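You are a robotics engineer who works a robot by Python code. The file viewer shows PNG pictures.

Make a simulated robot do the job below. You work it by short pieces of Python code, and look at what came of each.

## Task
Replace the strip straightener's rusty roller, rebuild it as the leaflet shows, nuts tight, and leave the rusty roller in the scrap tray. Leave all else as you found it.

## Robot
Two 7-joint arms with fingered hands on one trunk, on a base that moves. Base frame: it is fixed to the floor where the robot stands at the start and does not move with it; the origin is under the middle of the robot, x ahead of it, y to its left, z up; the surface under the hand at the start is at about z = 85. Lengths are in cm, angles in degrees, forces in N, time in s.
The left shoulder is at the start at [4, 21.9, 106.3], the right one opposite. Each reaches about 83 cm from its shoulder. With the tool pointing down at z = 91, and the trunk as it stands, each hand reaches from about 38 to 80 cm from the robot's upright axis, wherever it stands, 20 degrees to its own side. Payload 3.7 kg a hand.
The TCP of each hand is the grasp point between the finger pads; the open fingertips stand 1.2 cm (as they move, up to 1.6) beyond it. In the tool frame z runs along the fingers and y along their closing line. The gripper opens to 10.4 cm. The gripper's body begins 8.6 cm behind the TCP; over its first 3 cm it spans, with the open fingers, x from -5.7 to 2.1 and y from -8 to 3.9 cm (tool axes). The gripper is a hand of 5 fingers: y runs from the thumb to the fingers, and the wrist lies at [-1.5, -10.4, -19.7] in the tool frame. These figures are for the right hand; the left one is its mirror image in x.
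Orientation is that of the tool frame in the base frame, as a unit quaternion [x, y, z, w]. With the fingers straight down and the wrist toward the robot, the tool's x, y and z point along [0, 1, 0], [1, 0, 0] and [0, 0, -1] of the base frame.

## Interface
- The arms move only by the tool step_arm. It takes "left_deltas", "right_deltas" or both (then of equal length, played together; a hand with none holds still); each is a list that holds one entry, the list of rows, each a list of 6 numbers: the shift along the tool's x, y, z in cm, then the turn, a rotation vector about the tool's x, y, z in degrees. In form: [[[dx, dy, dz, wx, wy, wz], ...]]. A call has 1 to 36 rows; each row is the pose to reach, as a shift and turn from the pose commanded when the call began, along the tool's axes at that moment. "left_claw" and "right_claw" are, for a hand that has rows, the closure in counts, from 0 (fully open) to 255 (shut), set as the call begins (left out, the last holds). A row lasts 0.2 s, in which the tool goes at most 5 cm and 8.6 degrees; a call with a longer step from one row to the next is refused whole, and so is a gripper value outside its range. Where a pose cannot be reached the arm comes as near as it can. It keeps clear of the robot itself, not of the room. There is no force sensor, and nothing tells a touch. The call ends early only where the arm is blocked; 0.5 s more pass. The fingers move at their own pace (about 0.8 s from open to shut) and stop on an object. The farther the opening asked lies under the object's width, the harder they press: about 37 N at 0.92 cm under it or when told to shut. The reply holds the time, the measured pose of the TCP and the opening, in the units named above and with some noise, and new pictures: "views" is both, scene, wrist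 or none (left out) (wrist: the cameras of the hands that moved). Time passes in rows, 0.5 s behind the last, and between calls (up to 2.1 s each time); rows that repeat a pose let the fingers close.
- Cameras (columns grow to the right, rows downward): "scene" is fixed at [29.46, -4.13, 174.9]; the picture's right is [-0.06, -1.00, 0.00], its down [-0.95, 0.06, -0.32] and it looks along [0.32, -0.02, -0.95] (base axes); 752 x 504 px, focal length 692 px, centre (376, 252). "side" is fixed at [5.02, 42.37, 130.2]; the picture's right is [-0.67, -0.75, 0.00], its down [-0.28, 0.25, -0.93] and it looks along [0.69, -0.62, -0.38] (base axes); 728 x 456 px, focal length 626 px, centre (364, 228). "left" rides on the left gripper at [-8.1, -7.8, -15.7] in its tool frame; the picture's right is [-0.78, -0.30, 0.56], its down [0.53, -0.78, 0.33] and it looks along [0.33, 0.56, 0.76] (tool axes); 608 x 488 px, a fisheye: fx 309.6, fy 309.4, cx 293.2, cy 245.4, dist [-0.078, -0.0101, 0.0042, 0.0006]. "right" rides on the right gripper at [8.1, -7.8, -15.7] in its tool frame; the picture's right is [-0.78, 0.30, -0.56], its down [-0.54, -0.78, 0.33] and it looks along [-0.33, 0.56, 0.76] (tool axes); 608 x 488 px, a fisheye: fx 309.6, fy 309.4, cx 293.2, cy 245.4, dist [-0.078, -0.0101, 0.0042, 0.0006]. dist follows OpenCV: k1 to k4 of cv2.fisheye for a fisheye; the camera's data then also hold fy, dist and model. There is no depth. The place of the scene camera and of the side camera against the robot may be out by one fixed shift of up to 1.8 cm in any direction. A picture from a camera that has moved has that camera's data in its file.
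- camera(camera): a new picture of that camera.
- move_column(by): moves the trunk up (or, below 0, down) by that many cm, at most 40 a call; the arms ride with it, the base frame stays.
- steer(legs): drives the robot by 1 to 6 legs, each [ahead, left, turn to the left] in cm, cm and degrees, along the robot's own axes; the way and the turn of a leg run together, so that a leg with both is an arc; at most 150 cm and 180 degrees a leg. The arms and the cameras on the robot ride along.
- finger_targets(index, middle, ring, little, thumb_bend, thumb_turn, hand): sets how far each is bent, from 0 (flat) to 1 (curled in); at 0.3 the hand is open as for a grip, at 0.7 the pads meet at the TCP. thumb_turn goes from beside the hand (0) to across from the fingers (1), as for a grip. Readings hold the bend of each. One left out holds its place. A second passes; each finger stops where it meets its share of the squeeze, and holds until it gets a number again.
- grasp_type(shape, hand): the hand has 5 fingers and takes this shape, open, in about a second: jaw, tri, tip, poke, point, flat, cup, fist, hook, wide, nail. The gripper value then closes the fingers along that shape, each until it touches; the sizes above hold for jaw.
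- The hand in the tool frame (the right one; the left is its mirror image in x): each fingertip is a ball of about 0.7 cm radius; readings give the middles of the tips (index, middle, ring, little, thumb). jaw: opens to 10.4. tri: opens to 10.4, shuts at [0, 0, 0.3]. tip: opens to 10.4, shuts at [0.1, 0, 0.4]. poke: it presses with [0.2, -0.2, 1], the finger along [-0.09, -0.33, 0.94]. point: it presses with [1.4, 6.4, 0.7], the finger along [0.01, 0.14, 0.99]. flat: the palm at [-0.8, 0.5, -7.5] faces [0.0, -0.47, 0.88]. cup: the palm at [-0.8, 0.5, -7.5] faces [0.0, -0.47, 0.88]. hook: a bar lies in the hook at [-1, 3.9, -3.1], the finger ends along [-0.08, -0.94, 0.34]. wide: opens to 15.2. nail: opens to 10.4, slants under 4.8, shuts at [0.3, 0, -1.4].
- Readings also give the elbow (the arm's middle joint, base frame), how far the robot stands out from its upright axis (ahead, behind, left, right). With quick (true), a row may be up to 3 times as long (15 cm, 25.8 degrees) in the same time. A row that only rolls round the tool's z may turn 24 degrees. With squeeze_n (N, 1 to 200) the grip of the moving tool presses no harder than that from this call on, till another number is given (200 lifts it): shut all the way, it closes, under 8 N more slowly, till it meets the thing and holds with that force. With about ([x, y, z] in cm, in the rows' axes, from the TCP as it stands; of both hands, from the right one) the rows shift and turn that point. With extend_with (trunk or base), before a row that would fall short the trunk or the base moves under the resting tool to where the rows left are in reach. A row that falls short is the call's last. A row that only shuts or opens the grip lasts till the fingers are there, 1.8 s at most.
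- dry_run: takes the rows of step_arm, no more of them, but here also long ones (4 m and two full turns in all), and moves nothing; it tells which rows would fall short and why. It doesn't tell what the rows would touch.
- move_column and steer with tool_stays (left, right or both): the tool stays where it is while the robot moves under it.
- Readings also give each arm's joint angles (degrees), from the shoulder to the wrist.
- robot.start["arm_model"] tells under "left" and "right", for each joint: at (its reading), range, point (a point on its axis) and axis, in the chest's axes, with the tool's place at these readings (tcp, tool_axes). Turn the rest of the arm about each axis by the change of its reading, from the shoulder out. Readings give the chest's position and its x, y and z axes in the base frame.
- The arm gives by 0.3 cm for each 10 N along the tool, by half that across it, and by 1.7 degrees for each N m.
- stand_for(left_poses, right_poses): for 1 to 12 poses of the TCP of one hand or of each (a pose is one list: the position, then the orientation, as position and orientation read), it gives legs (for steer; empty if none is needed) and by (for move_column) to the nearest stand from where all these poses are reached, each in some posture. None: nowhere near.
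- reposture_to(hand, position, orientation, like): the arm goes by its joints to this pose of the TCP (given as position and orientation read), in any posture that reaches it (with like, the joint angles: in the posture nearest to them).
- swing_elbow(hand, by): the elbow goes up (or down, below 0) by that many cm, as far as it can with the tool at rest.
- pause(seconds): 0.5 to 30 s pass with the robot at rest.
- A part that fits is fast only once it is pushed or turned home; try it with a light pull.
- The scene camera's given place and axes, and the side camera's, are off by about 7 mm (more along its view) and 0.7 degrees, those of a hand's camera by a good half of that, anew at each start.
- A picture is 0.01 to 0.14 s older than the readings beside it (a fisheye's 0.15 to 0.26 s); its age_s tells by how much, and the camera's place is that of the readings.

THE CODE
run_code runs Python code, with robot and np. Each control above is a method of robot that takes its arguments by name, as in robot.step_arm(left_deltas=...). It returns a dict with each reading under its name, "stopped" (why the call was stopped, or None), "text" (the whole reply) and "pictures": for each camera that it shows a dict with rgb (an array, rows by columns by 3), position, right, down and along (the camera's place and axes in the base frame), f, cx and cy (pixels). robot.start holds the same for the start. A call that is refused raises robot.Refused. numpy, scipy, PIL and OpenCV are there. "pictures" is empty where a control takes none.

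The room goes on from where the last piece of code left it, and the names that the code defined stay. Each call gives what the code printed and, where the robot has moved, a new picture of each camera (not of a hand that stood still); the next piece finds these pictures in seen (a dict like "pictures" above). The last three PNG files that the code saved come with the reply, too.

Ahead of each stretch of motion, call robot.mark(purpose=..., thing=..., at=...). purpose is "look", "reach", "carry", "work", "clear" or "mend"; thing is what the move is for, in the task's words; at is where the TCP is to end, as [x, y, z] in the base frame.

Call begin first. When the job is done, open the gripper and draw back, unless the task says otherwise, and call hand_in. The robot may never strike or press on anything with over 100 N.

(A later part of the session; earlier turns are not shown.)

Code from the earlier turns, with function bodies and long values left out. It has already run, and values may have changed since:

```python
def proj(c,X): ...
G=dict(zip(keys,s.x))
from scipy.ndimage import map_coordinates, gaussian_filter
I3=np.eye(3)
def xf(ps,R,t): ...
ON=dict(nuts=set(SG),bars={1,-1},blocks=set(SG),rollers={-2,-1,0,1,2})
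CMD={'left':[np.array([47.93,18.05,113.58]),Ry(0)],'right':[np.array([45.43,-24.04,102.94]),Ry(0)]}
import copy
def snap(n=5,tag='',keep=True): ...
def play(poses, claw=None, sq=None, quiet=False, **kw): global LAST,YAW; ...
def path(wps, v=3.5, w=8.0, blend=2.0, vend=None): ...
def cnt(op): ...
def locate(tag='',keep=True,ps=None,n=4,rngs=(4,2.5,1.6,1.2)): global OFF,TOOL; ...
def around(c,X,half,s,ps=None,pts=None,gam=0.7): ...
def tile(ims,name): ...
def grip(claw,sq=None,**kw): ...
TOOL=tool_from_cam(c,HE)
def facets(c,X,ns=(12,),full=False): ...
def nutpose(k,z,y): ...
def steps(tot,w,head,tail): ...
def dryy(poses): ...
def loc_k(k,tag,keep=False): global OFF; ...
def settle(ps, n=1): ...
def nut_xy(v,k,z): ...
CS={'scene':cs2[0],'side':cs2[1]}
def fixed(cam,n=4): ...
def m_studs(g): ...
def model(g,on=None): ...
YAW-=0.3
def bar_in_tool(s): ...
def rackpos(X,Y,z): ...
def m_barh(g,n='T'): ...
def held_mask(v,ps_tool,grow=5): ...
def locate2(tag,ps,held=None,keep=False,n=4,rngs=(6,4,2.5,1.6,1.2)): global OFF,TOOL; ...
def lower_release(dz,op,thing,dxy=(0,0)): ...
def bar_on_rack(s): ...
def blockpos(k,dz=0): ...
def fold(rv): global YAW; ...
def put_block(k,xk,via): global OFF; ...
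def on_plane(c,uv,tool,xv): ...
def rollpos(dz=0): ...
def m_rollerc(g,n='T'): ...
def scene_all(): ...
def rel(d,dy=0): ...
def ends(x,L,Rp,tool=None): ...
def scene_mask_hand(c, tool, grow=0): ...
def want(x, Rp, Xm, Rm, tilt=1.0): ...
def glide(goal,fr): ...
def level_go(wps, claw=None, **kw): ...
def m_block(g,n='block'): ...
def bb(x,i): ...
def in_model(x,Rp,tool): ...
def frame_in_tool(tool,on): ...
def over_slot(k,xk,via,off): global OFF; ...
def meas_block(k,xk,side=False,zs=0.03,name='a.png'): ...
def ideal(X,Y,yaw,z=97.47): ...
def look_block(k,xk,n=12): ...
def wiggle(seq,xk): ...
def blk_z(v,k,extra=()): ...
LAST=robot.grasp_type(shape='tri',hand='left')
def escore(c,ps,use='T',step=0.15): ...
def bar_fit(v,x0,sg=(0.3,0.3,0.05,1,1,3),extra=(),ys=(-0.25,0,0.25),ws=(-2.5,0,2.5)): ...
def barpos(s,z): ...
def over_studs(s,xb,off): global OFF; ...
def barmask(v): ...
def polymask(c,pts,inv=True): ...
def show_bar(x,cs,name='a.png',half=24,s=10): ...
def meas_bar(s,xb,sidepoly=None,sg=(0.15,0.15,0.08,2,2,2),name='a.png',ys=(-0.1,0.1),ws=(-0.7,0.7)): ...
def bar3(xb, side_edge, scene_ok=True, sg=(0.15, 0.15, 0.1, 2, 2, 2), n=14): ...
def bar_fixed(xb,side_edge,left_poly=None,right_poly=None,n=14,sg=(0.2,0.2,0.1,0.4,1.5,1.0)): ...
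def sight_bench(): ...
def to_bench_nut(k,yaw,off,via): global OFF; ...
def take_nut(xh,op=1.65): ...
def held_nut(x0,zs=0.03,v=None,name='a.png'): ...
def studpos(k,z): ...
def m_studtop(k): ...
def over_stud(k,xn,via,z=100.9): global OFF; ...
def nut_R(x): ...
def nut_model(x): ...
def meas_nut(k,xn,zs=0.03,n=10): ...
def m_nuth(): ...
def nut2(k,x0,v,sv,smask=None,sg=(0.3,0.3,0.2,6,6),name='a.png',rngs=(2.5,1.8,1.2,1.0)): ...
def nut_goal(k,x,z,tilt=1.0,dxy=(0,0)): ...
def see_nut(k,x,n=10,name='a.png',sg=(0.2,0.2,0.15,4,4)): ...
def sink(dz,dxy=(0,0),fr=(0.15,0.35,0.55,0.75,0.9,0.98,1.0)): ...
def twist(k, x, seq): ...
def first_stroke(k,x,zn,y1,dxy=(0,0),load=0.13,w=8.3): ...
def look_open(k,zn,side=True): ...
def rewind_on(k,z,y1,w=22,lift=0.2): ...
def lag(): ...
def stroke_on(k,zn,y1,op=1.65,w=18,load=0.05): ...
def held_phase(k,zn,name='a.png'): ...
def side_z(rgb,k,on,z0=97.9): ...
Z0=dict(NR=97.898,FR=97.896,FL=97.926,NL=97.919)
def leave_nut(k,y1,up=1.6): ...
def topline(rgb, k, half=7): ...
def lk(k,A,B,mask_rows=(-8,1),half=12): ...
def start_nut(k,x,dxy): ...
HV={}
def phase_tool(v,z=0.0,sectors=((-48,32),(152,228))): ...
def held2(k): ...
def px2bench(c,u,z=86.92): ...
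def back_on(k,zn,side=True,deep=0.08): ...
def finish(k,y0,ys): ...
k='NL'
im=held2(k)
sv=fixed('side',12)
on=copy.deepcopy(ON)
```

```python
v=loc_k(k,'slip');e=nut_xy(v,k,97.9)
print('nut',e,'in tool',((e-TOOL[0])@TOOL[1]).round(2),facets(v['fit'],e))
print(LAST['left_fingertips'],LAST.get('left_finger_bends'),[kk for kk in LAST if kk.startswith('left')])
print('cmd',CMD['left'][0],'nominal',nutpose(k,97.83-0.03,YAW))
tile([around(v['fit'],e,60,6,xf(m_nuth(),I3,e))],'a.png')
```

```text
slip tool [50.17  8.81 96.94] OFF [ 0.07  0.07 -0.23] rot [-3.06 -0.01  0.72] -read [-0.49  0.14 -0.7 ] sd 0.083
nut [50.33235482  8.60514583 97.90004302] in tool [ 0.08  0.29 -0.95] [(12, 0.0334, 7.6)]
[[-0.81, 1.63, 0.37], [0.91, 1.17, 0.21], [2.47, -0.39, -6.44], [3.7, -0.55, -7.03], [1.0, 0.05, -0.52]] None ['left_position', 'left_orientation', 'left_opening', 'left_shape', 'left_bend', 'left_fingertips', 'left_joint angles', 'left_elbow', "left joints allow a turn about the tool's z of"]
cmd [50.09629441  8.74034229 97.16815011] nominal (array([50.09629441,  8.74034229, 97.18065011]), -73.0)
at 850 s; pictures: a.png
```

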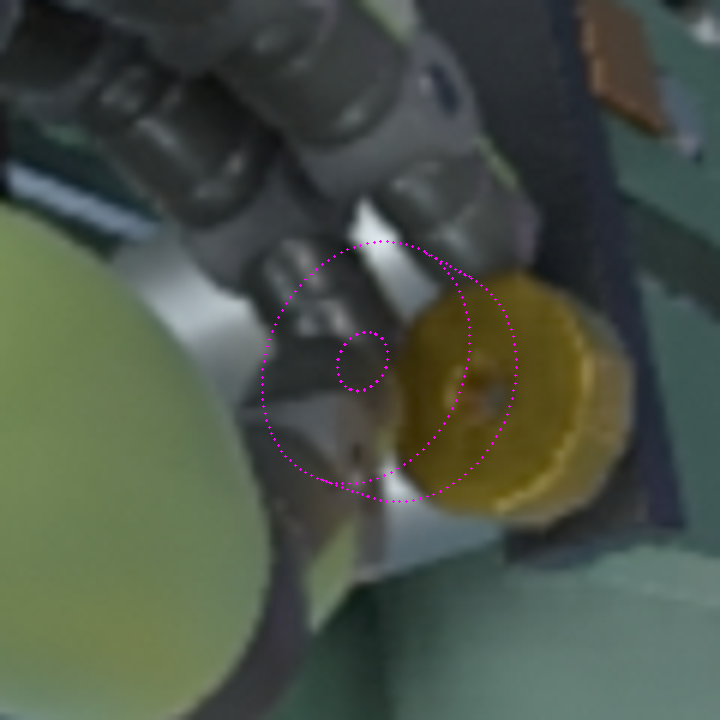

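```python
OFF=np.array(LAST['left_position'])-CMD['left'][0]+np.array([0.1,-0.15,0.52])
on=copy.deepcopy(ON);on['nuts']=on['nuts']-{k}
v=locate('slip2',False,ps=model(G,on),n=3,rngs=(5,3,1.8,1.2))
e=nut_xy(v,k,97.9)
print('nut',e,'in tool',((e-TOOL[0])@TOOL[1]).round(2),facets(v['fit'],e), 'stud',studpos(k,97.9),((studpos(k,97.9)-TOOL[0])@TOOL[1]).round(2))
print(LAST['left_bend'])
tile([around(v['fit'],e,60,6,xf(m_nuth(),I3,e))],'a.png')
```

```text
slip2 tool [50.82  8.56 98.17] OFF [ 0.72 -0.18  1.01] rot [-0.19 -1.   -0.08] -read [ 0.16 -0.11  0.53] sd 0.04
nut [50.31129925  8.540541   97.90118016] in tool [-0.5  -0.13  0.26] [(12, 0.0184, 2.5)] stud [50.28614443  8.56305069 97.9       ] [-0.51 -0.16  0.26]
[0.63, 0.68, 1.0, 1.0, 0.79, 1.0]
at 850 s; pictures: a.png
```

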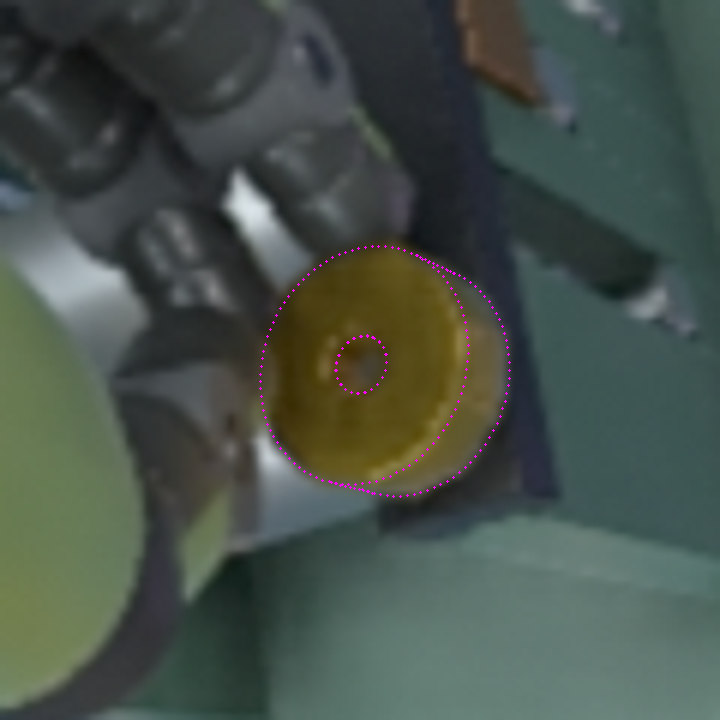

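```python
p0=CMD['left'][0].copy();y0=YAW
pe=nutpose(k,97.8,40)[0]
robot.mark(purpose='mend',thing='nut',at=[float(a) for a in pe])
r=play([(p0+[0.25,-0.05,0.55],y0),(p0+[0.3,-0.05,1.1],y0),(p0+[0.3,-0.05,1.3],y0)])
print(r['left_fingertips'])
e0=CMD['left'][0]-nutpose(k,97.8,y0)[0]
ss=steps(113,13,(0.05,2,5,8.4),(8.4,6,3,0.3));n=len(ss)
w=np.r_[1,1,1,np.linspace(1,0,n-3)]
ps=[(nutpose(k,97.8,y0+113*s)[0]+e0*a,y0+113*s) for s,a in zip(ss,w)]
print(n,np.round([np.linalg.norm(ps[i+1][0]-ps[i][0]) for i in range(n-1)],2),np.round(np.diff([a[1] for a in ps]),1))
```

```text
t 851.5 stop None pos [50.57, 9.06, 98.54] err [0.17 0.37 0.07] rot [ 0.01 -0.81  0.25] yaw -73.0 open 1.34
[[-0.92, 1.43, 0.41], [0.83, 1.34, 0.37], [2.64, -0.69, -6.05], [3.59, -0.79, -6.51], [-0.02, -1.39, 0.24]]
15 [0.01 0.02 0.04 0.13 0.13 0.13 0.12 0.12 0.12 0.12 0.12 0.12 0.12 0.12] [ 2.   5.   8.4 11.4 11.4 11.4 11.4 11.4 11.4 11.4  8.4  6.   3.   0.3]
at 852 s; pictures: scene, left, side
```

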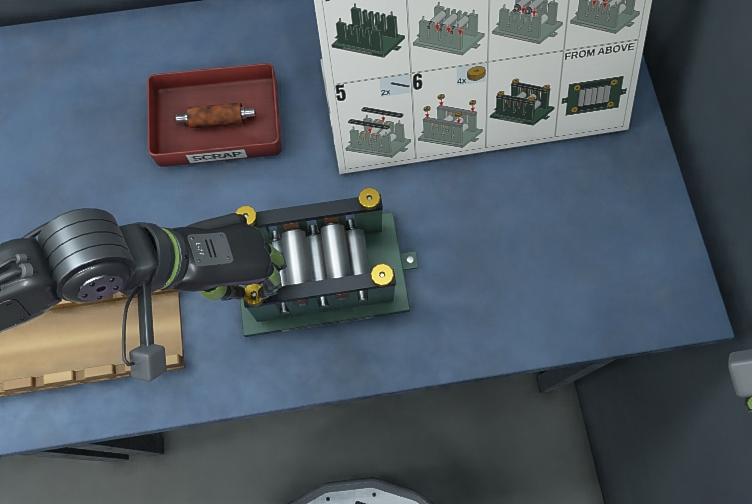

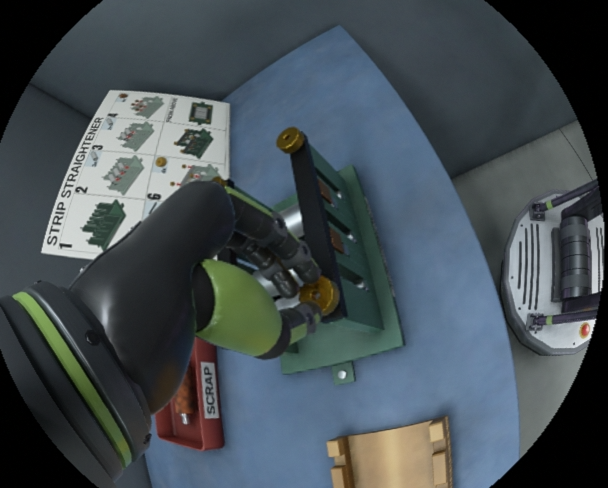

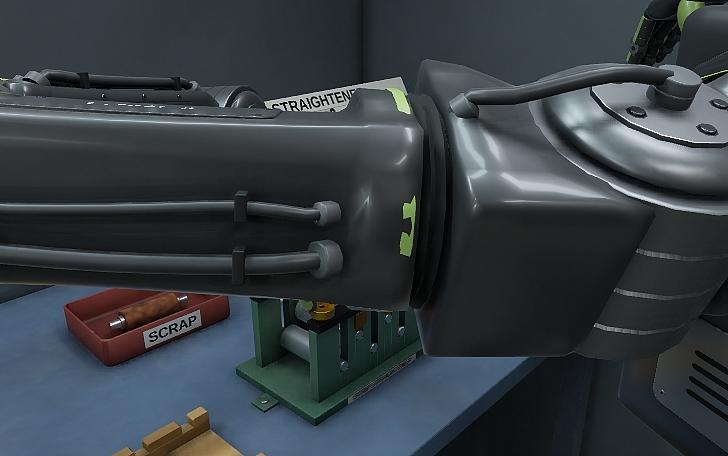

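```python
r=play(ps,cnt(4.0))
v=loc_k(k,'open');e=nut_xy(v,k,97.9);sv=fixed('side',12);on=copy.deepcopy(ON);on['nuts']=set(on['nuts'])|{k}
print('side',side_z(sv['rgb'],k,on),facets(v['fit'],e),'nut in tool',((e-TOOL[0])@TOOL[1]).round(2),e)
VA=(v,e,sv)
tile([around(v['fit'],e,40,7.5,xf(m_nuth(),I3,e)),around(sv,studpos(k,97.5),20,15,gam=0.5),around(CS['side'],studpos(k,97.5),20,15,gam=0.5)],'a.png')
```

```text
t 855.4 stop None pos [50.27, 8.49, 97.25] err [-0.04  0.15  0.07] rot [ 0.26 -0.25  0.2 ] yaw 40.0 open 4.06
open tool [50.27  8.35 97.84] OFF [-0.04  0.01  0.66] rot [ 0.17 -0.04  0.13] -read [ 0.   -0.14  0.59] sd 0.022
side [97.935, 97.934, 97.935] [(12, 0.013, 5.8)] nut in tool [ 0.19  0.21 -0.06] [50.30895916  8.63475975 97.899499  ]
at 855 s; pictures: scene, left, side, a.png
```

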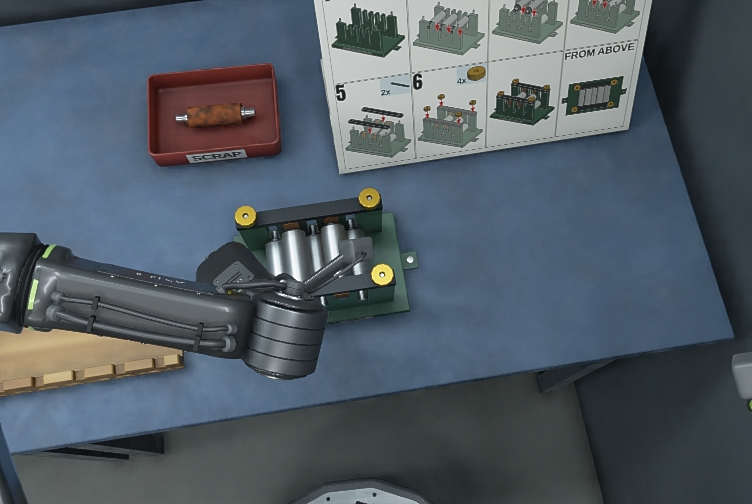

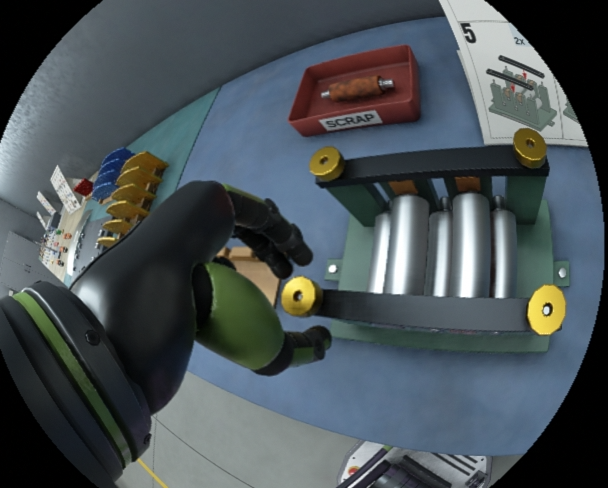

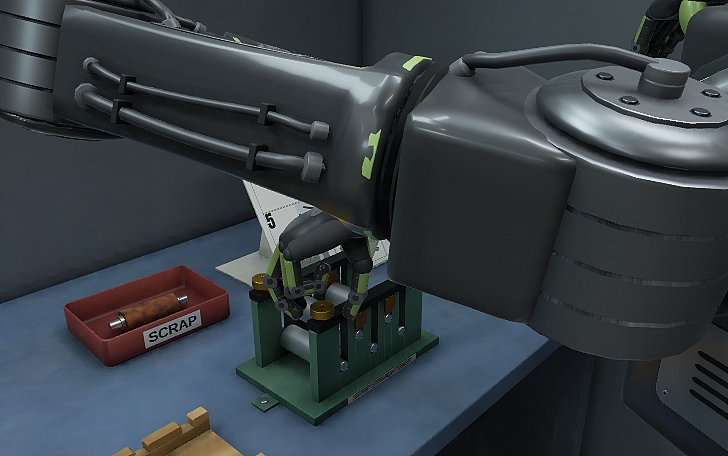

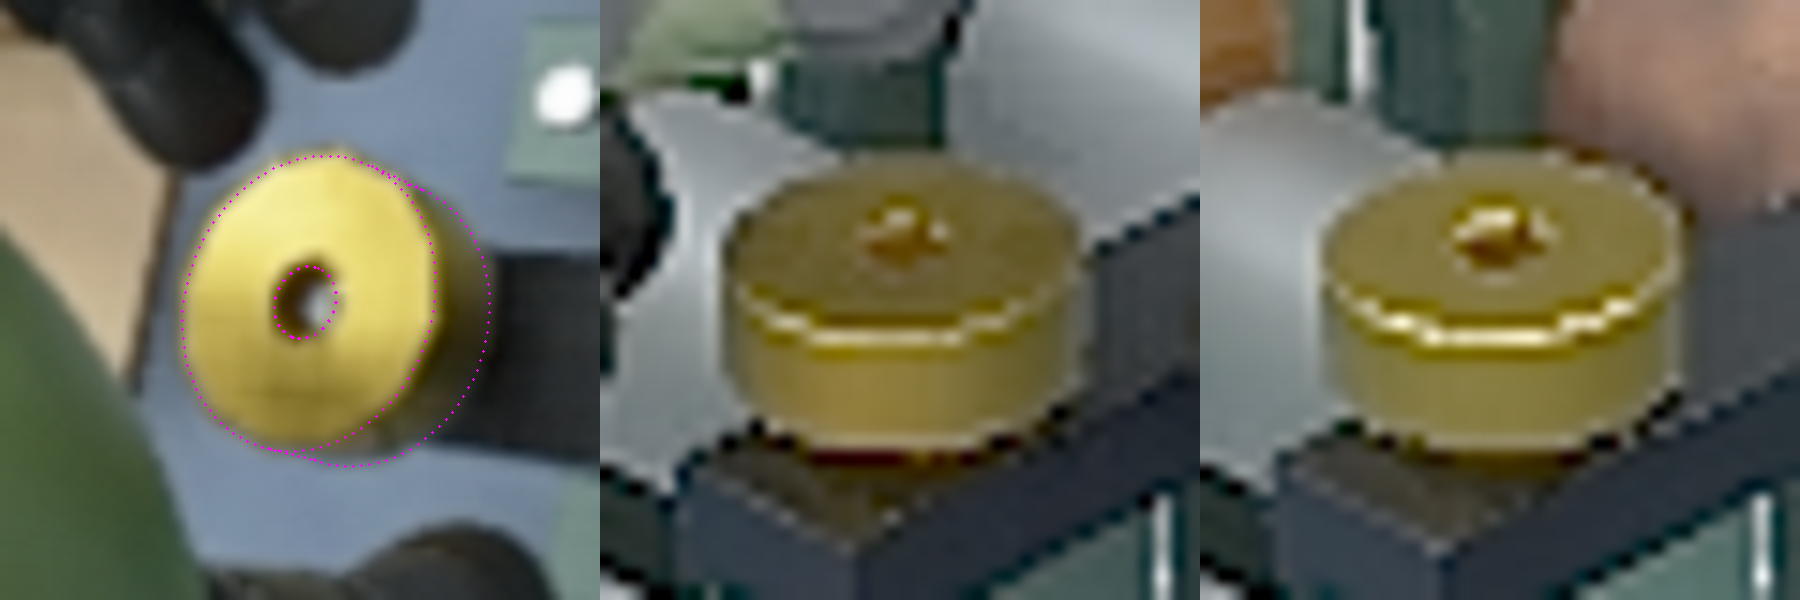

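```python
robot.mark(purpose='work',thing='nut',at=[float(a) for a in nutpose(k,97.8,-2)[0]])
r=grip(cnt(1.3));ims=[held2(k)]
stroke_on(k,97.83,-2,op=None,w=15,load=0.0);ims.append(held2(k))
tile(ims,'a.png')
```

```text
t 856.7 stop None pos [50.3, 8.44, 97.24] err [-0.01  0.1   0.06] rot [ 0.26 -0.25  0.2 ] yaw 40.0 open 1.69
   tips [[-0.94, 1.47, 0.41], [0.91, 1.75, 0.44], [0.04, -1.61, 0.26]]
  held: nut in tool [0.31 0.32] world phase by sector [(0.018, 9.0), (0.01, 1.2)] yaw mod 30 10.2
 turned 1640 lag 0.38 err [-0.03  0.1   0.14] open 1.67 [[-0.99, 1.45, 0.45], [0.85, 1.68, 0.49], [-0.2, -1.54, 0.23]]
  held: nut in tool [0.26 0.26] world phase by sector [(0.013, 29.1), (0.009, 0.0)] yaw mod 30 28.4
at 859 s; pictures: scene, left, side, a.png
```

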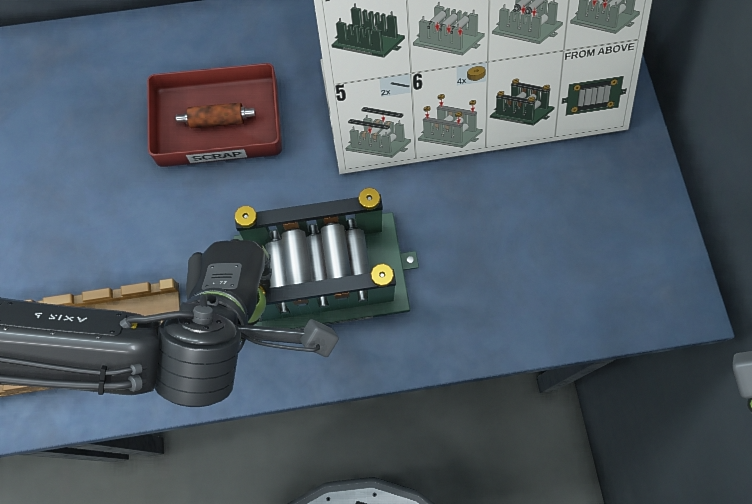

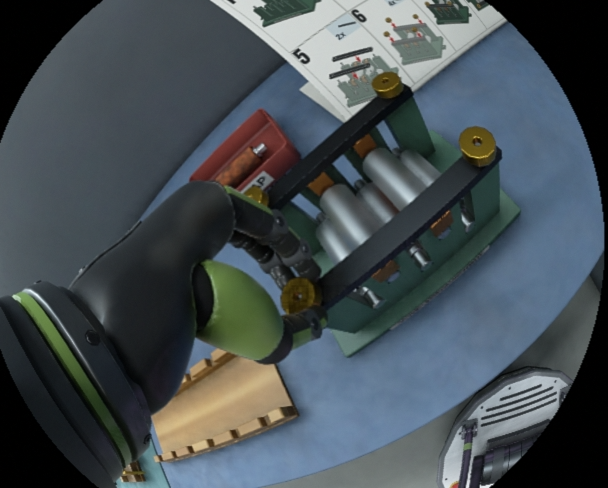

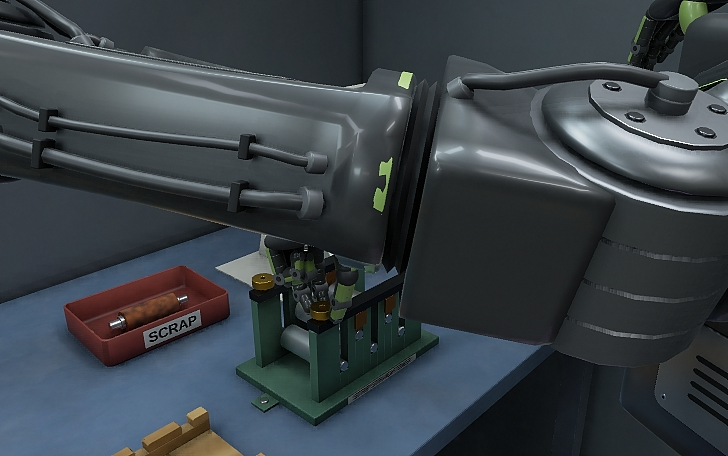

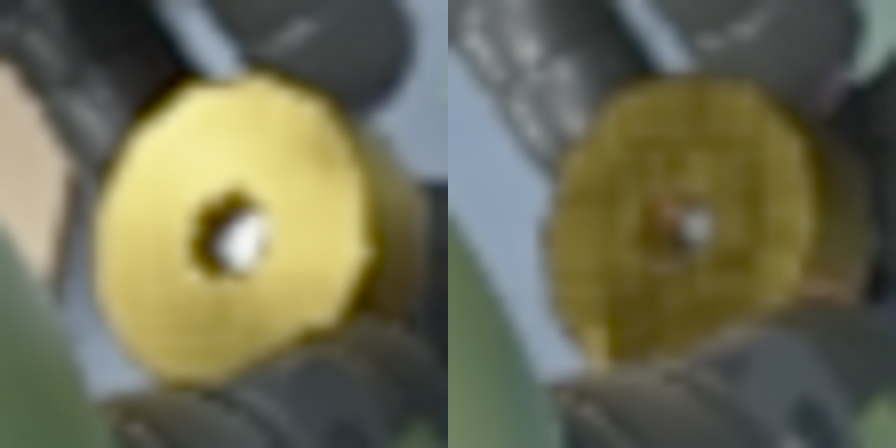

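```python
v2=snap(40,'h',False);v2['yaw']=YAW+lag()
def rect(c,X,yaw_off=0,half=1.7,n=560,gam=0.6):
    g=np.linspace(-half,half,n);U,V=np.meshgrid(g,g);a=np.radians(yaw_off)
    Q=np.stack([X[0]+U*np.cos(a)-V*np.sin(a),X[1]+U*np.sin(a)+V*np.cos(a),np.full_like(U,X[2])],-1).reshape(-1,3)
    uv=proj(c,Q)-0.5;im=np.stack([map_coordinates(np.asarray(c['rgb'],float)[...,i],[uv[:,1],uv[:,0]],order=3,mode='nearest').reshape(n,n) for i in range(3)],-1)
    im=np.clip(im,0,None);im=(im/np.percentile(im,99.5)).clip(0,1)**gam
    return (im*255).astype(np.uint8)
ims=[]
for vv in (HV[k][-2],v2):
    X,B,c=phase_tool(vv);print(X,B,vv['yaw']);ims.append(rect(c,X))
tile(ims,'a.png')
sv2=fixed('side',30)
tile([around(VA[2],studpos(k,97.5),20,15,gam=0.5),around(sv2,studpos(k,97.5),20,15,gam=0.5)],'b.png')
```

```text
[ 0.31015093  0.32379803 -0.00222201] [(0.018, 9.0), (0.01, 1.2)] 40.20159827839547
[ 0.25621253  0.26024604 -0.00668839] [(0.012, 29.2), (0.01, 30.0)] -1.6207093440552778
at 859 s; pictures: a.png, b.png
```

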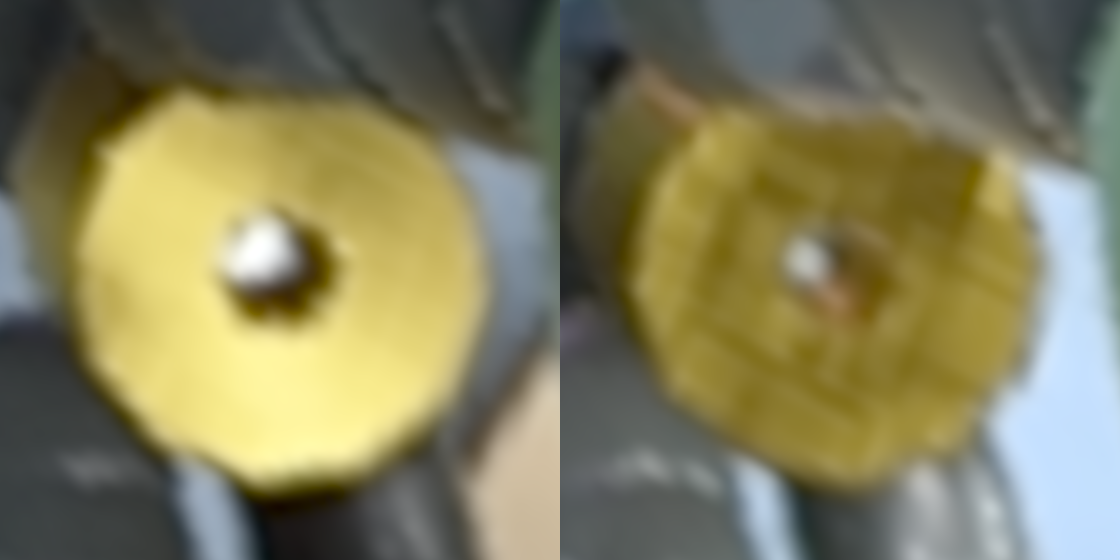

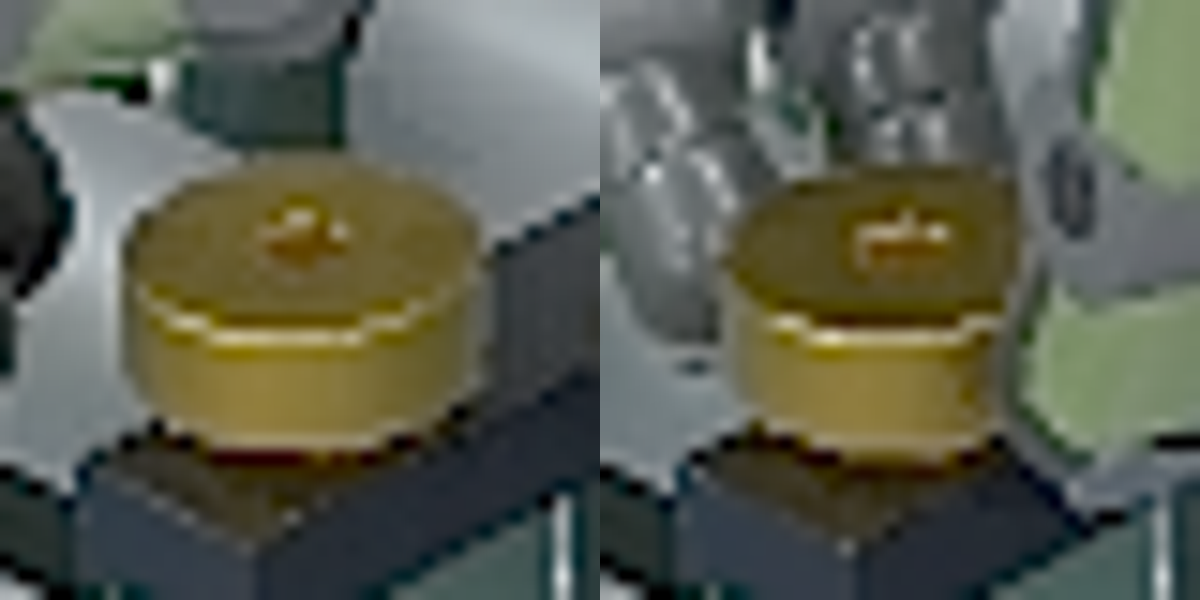

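```python
leave_nut('NL',40)
```

```text
t 861.7 stop None pos [50.04, 8.56, 98.71] err [-0.09  0.13 -0.06] rot [ 0.21 -0.1   0.2 ] yaw 40.0 open 4.1
left tool [50.03  8.5  99.38] OFF [-0.09  0.07  0.61] rot [ 0.17  0.02 -0.09] -read [-0.01 -0.06  0.67] sd 0.024
side z [97.931, 97.931, 97.931] orig 97.919 hand z 97.976 [(12, 0.0118, 1.7)]
at 862 s; pictures: scene, left, side, a.png
```

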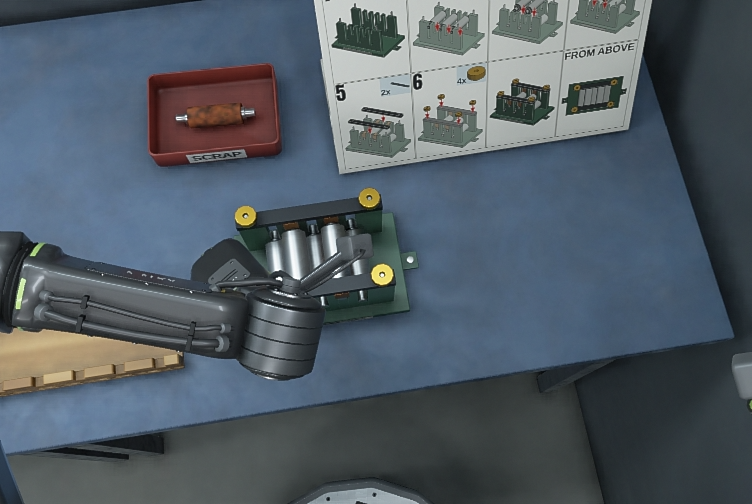

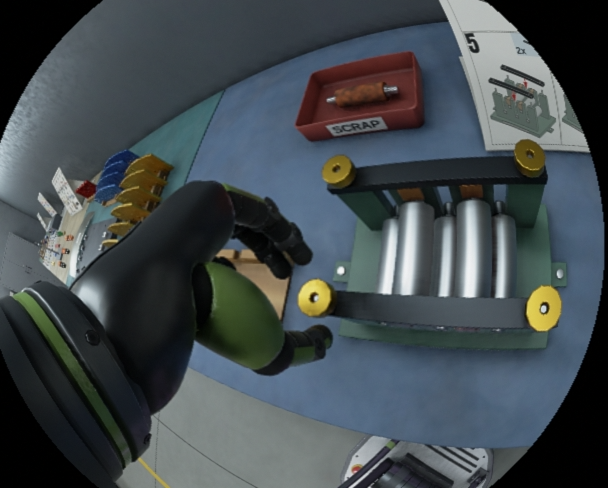

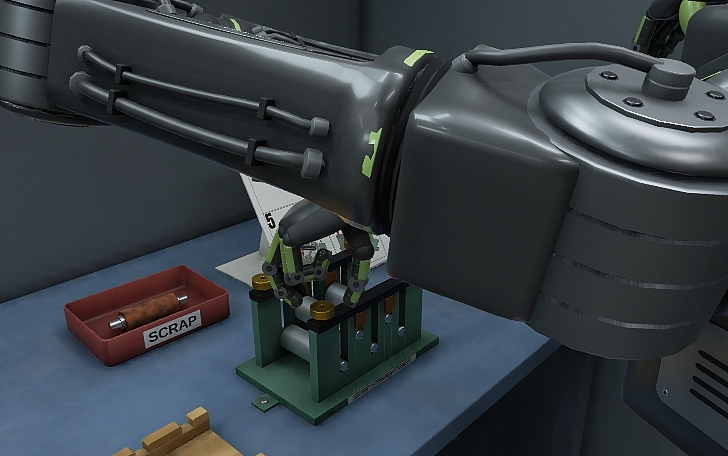

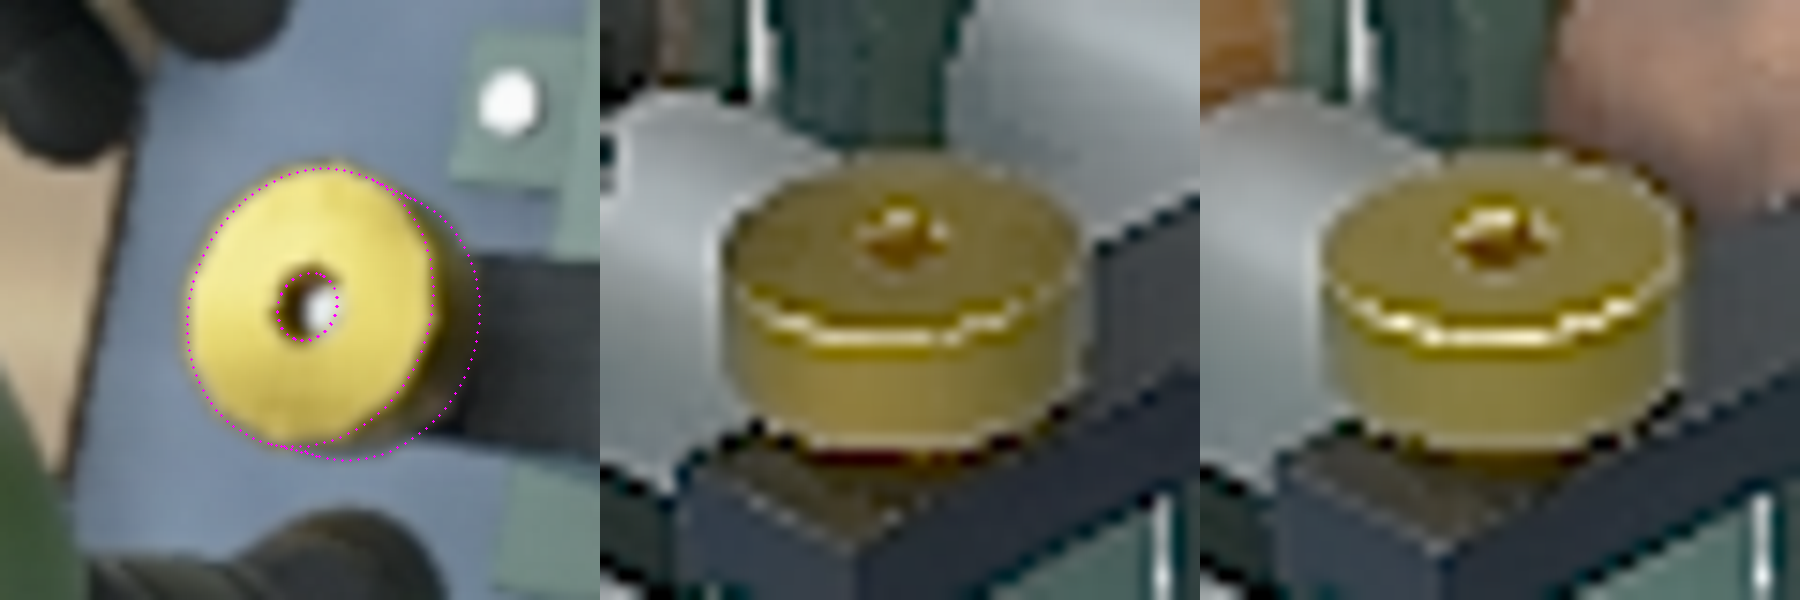

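```python
ON['nuts']=set(ON['nuts'])|{'NL'}
p0=CMD['left'][0].copy()
pe=np.array([47.0,27.0,110.0])
ps=settle(path([(p0+[0,0,4],40),(p0+[-0.8,5,8.5],36),(pe,25)],v=2.6))
print(len(ps),[(a[0].round(1).tolist(),round(a[1])) for a in ps])
print(dryy(ps))
```

```text
13 [([50.1, 8.4, 100.1], 40), ([50.1, 8.8, 102.5], 40), ([49.9, 10.2, 104.3], 39), ([49.6, 12.0, 106.0], 37), ([49.2, 14.0, 107.2], 36), ([48.8, 16.3, 107.9], 34), ([48.4, 18.7, 108.3], 32), ([48.0, 21.1, 108.8], 30), ([47.6, 23.5, 109.3], 28), ([47.2, 25.9, 109.8], 26), ([47.0, 26.7, 109.9], 25), ([47.0, 27.0, 110.0], 25), ([47.0, 27.0, 110.0], 25)]
every row is in reach
at 862 s; pictures: scene, side
```

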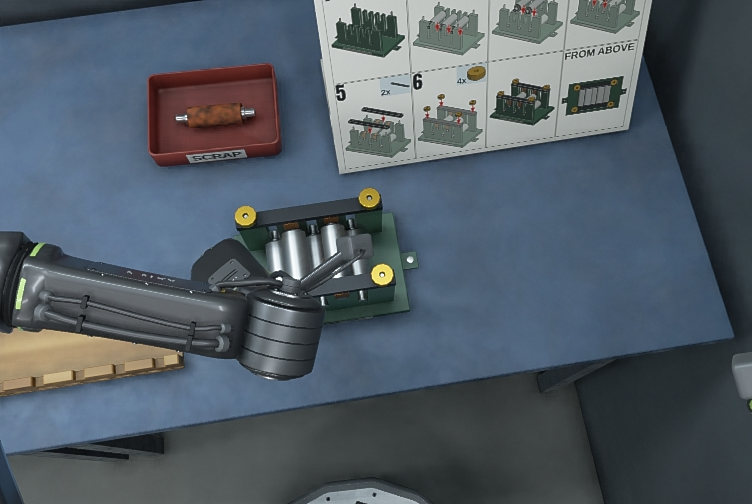

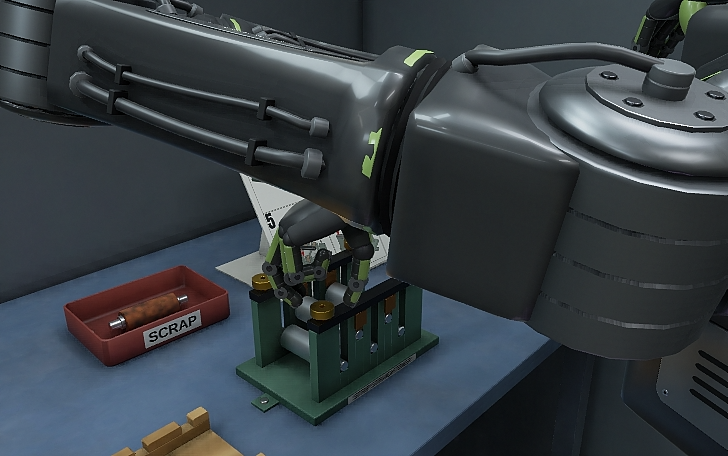

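```python
robot.mark(purpose='clear',thing='strip straightener',at=[float(a) for a in pe])
r=play(ps[:-1],0)
sv=fixed('side',16);sc=fixed('scene',12)
for kk in ('NR','FR','FL','NL'): print(kk,side_z(sv['rgb'],kk,ON),Z0[kk])
ctr=0.25*sum(studpos(kk,93.5) for kk in ('NR','FR','FL','NL'))
tile([around(sv,ctr,115,3.6,gam=0.6),around(CS['side'],ctr,115,3.6,gam=0.6)],'a.png')
tile([around(sc,ctr,105,4,gam=0.7),around(CS['scene'],ctr,105,4,gam=0.7)],'b.png')
tile([np.asarray(robot.start['pictures']['scene']['rgb']).astype(np.uint8),np.asarray(sc['rgb']).clip(0,255).astype(np.uint8)],'c.png')
```

```text
t 865.1 stop None pos [46.83, 27.03, 110.0] err [-0.18  0.06  0.01] rot [-0.04  0.16  0.29] yaw 25.0 open 9.77
NR [98.108, 98.092, 98.165] 97.898
FR [97.87, 97.9, 97.93] 97.896
FL [97.87, 97.9, 97.93] 97.926
NL [97.825, 97.823, 97.837] 97.919
at 872 s; pictures: scene, left, side, a.png, b.png, c.png
```

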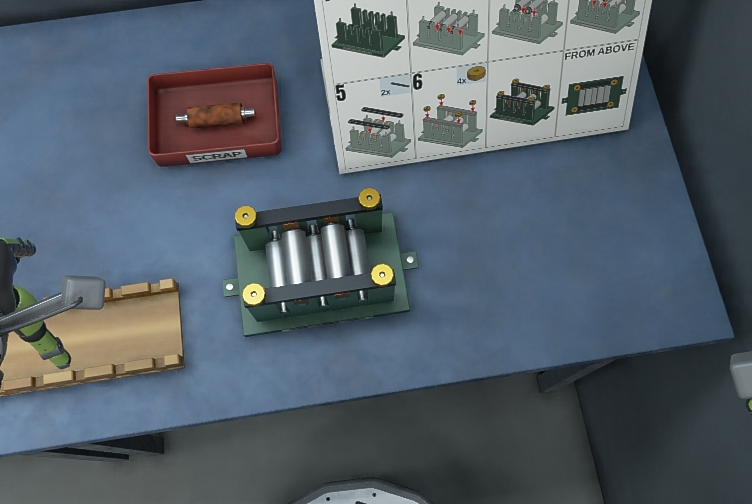

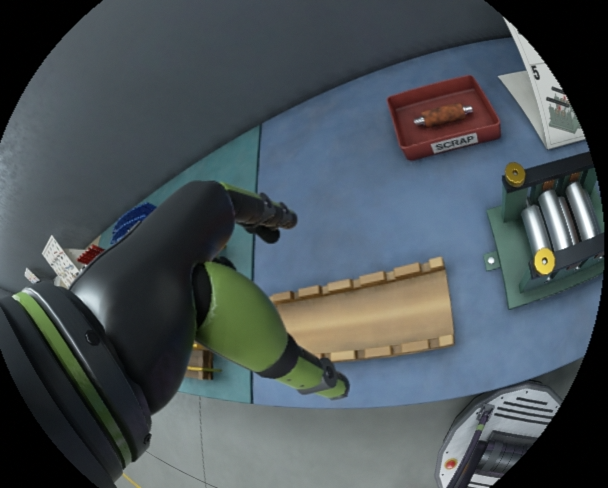

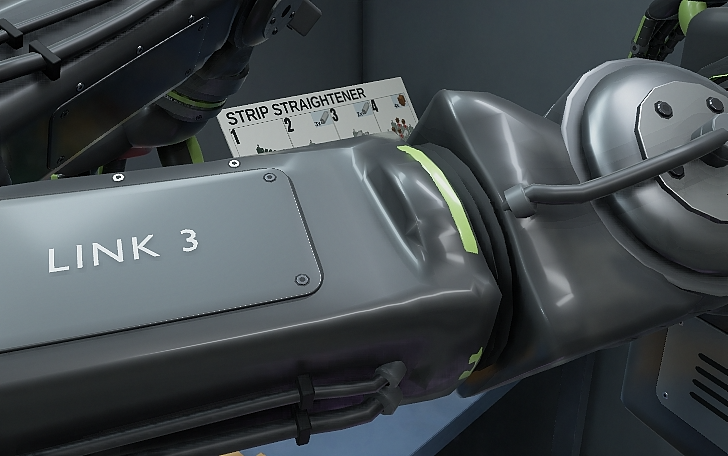

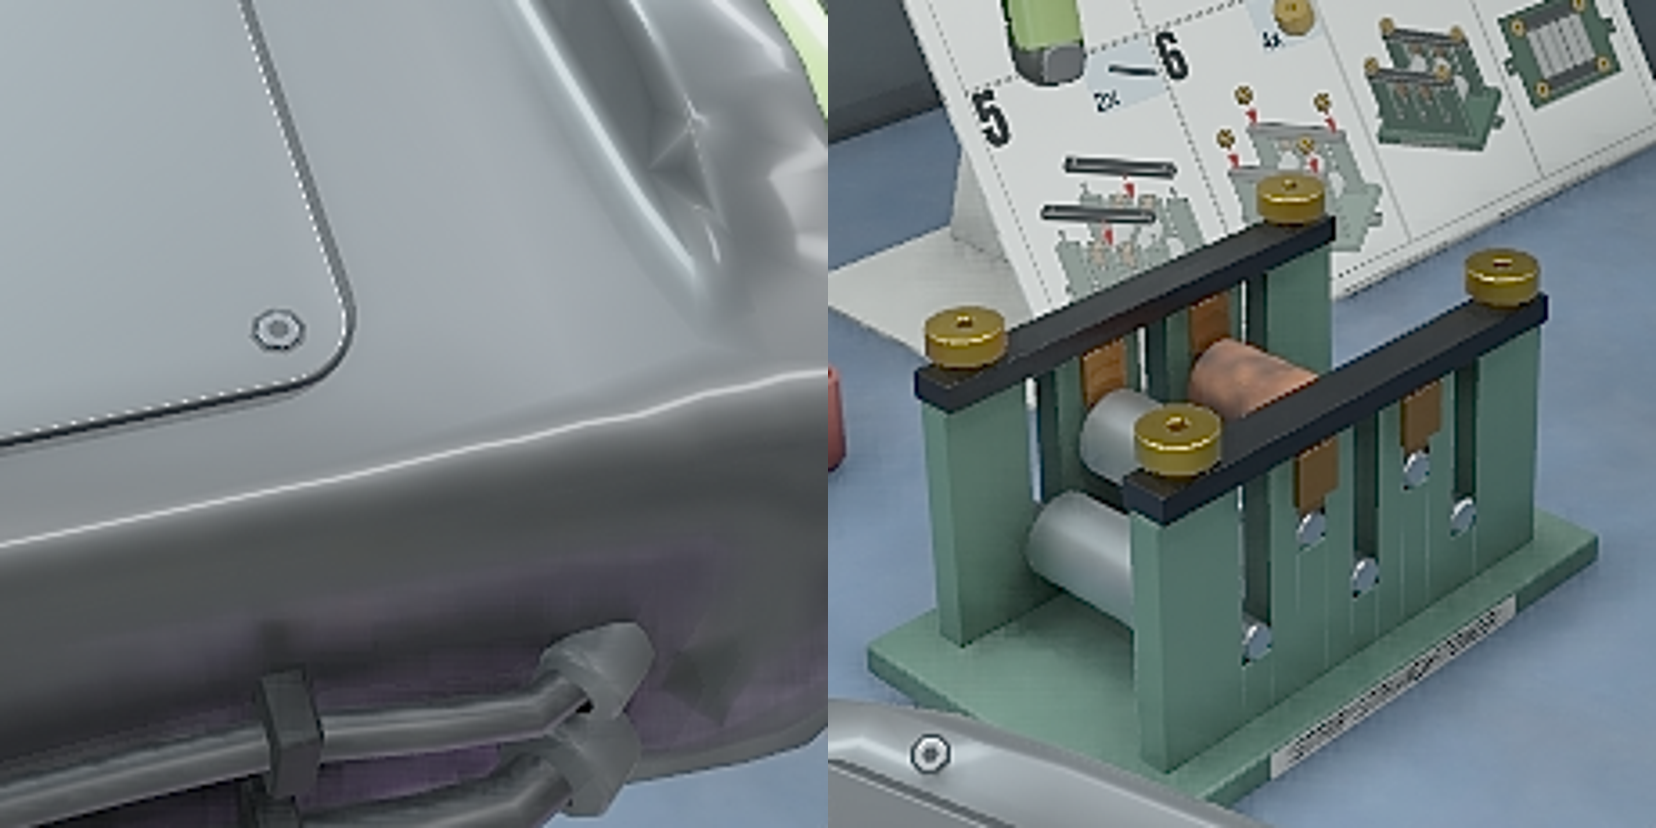

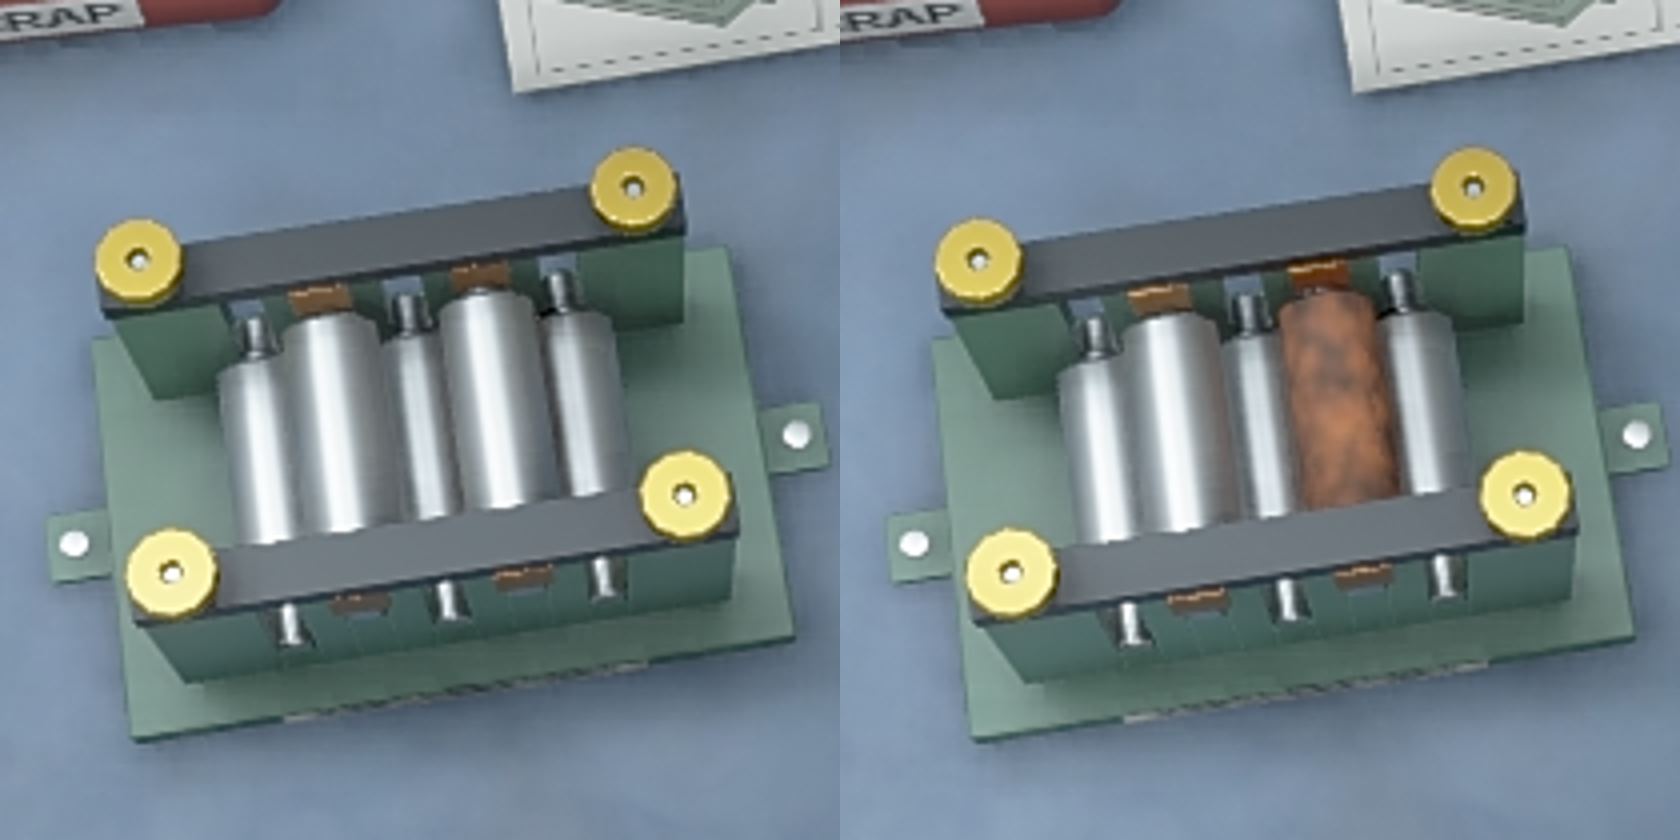

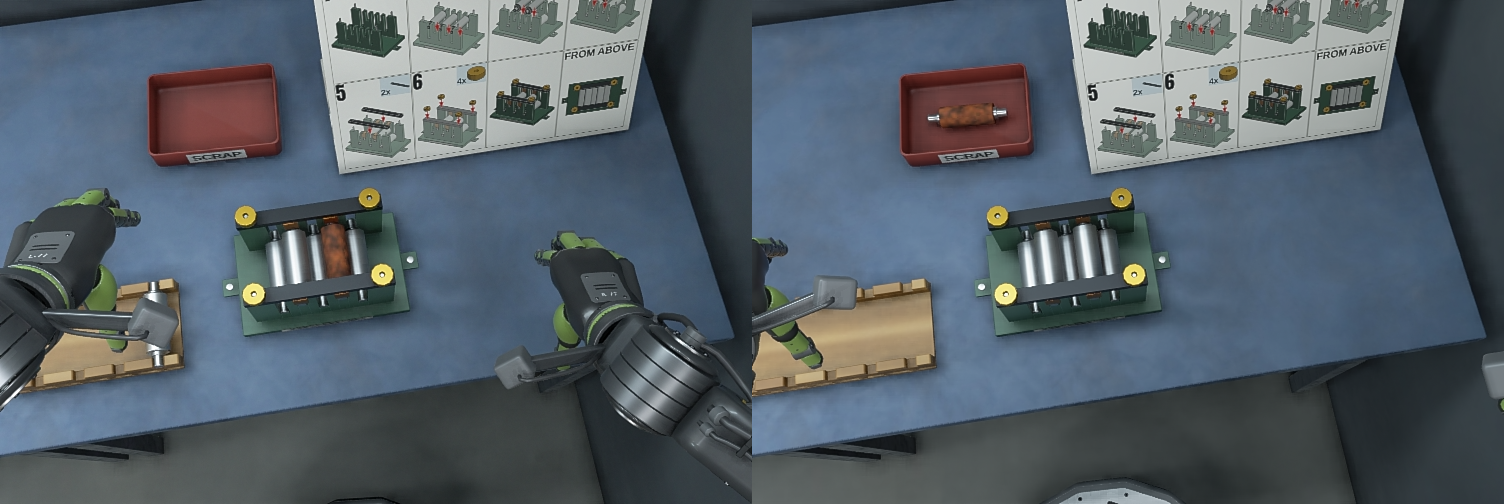

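Request:
hand_in()

```text
Handed in.
```

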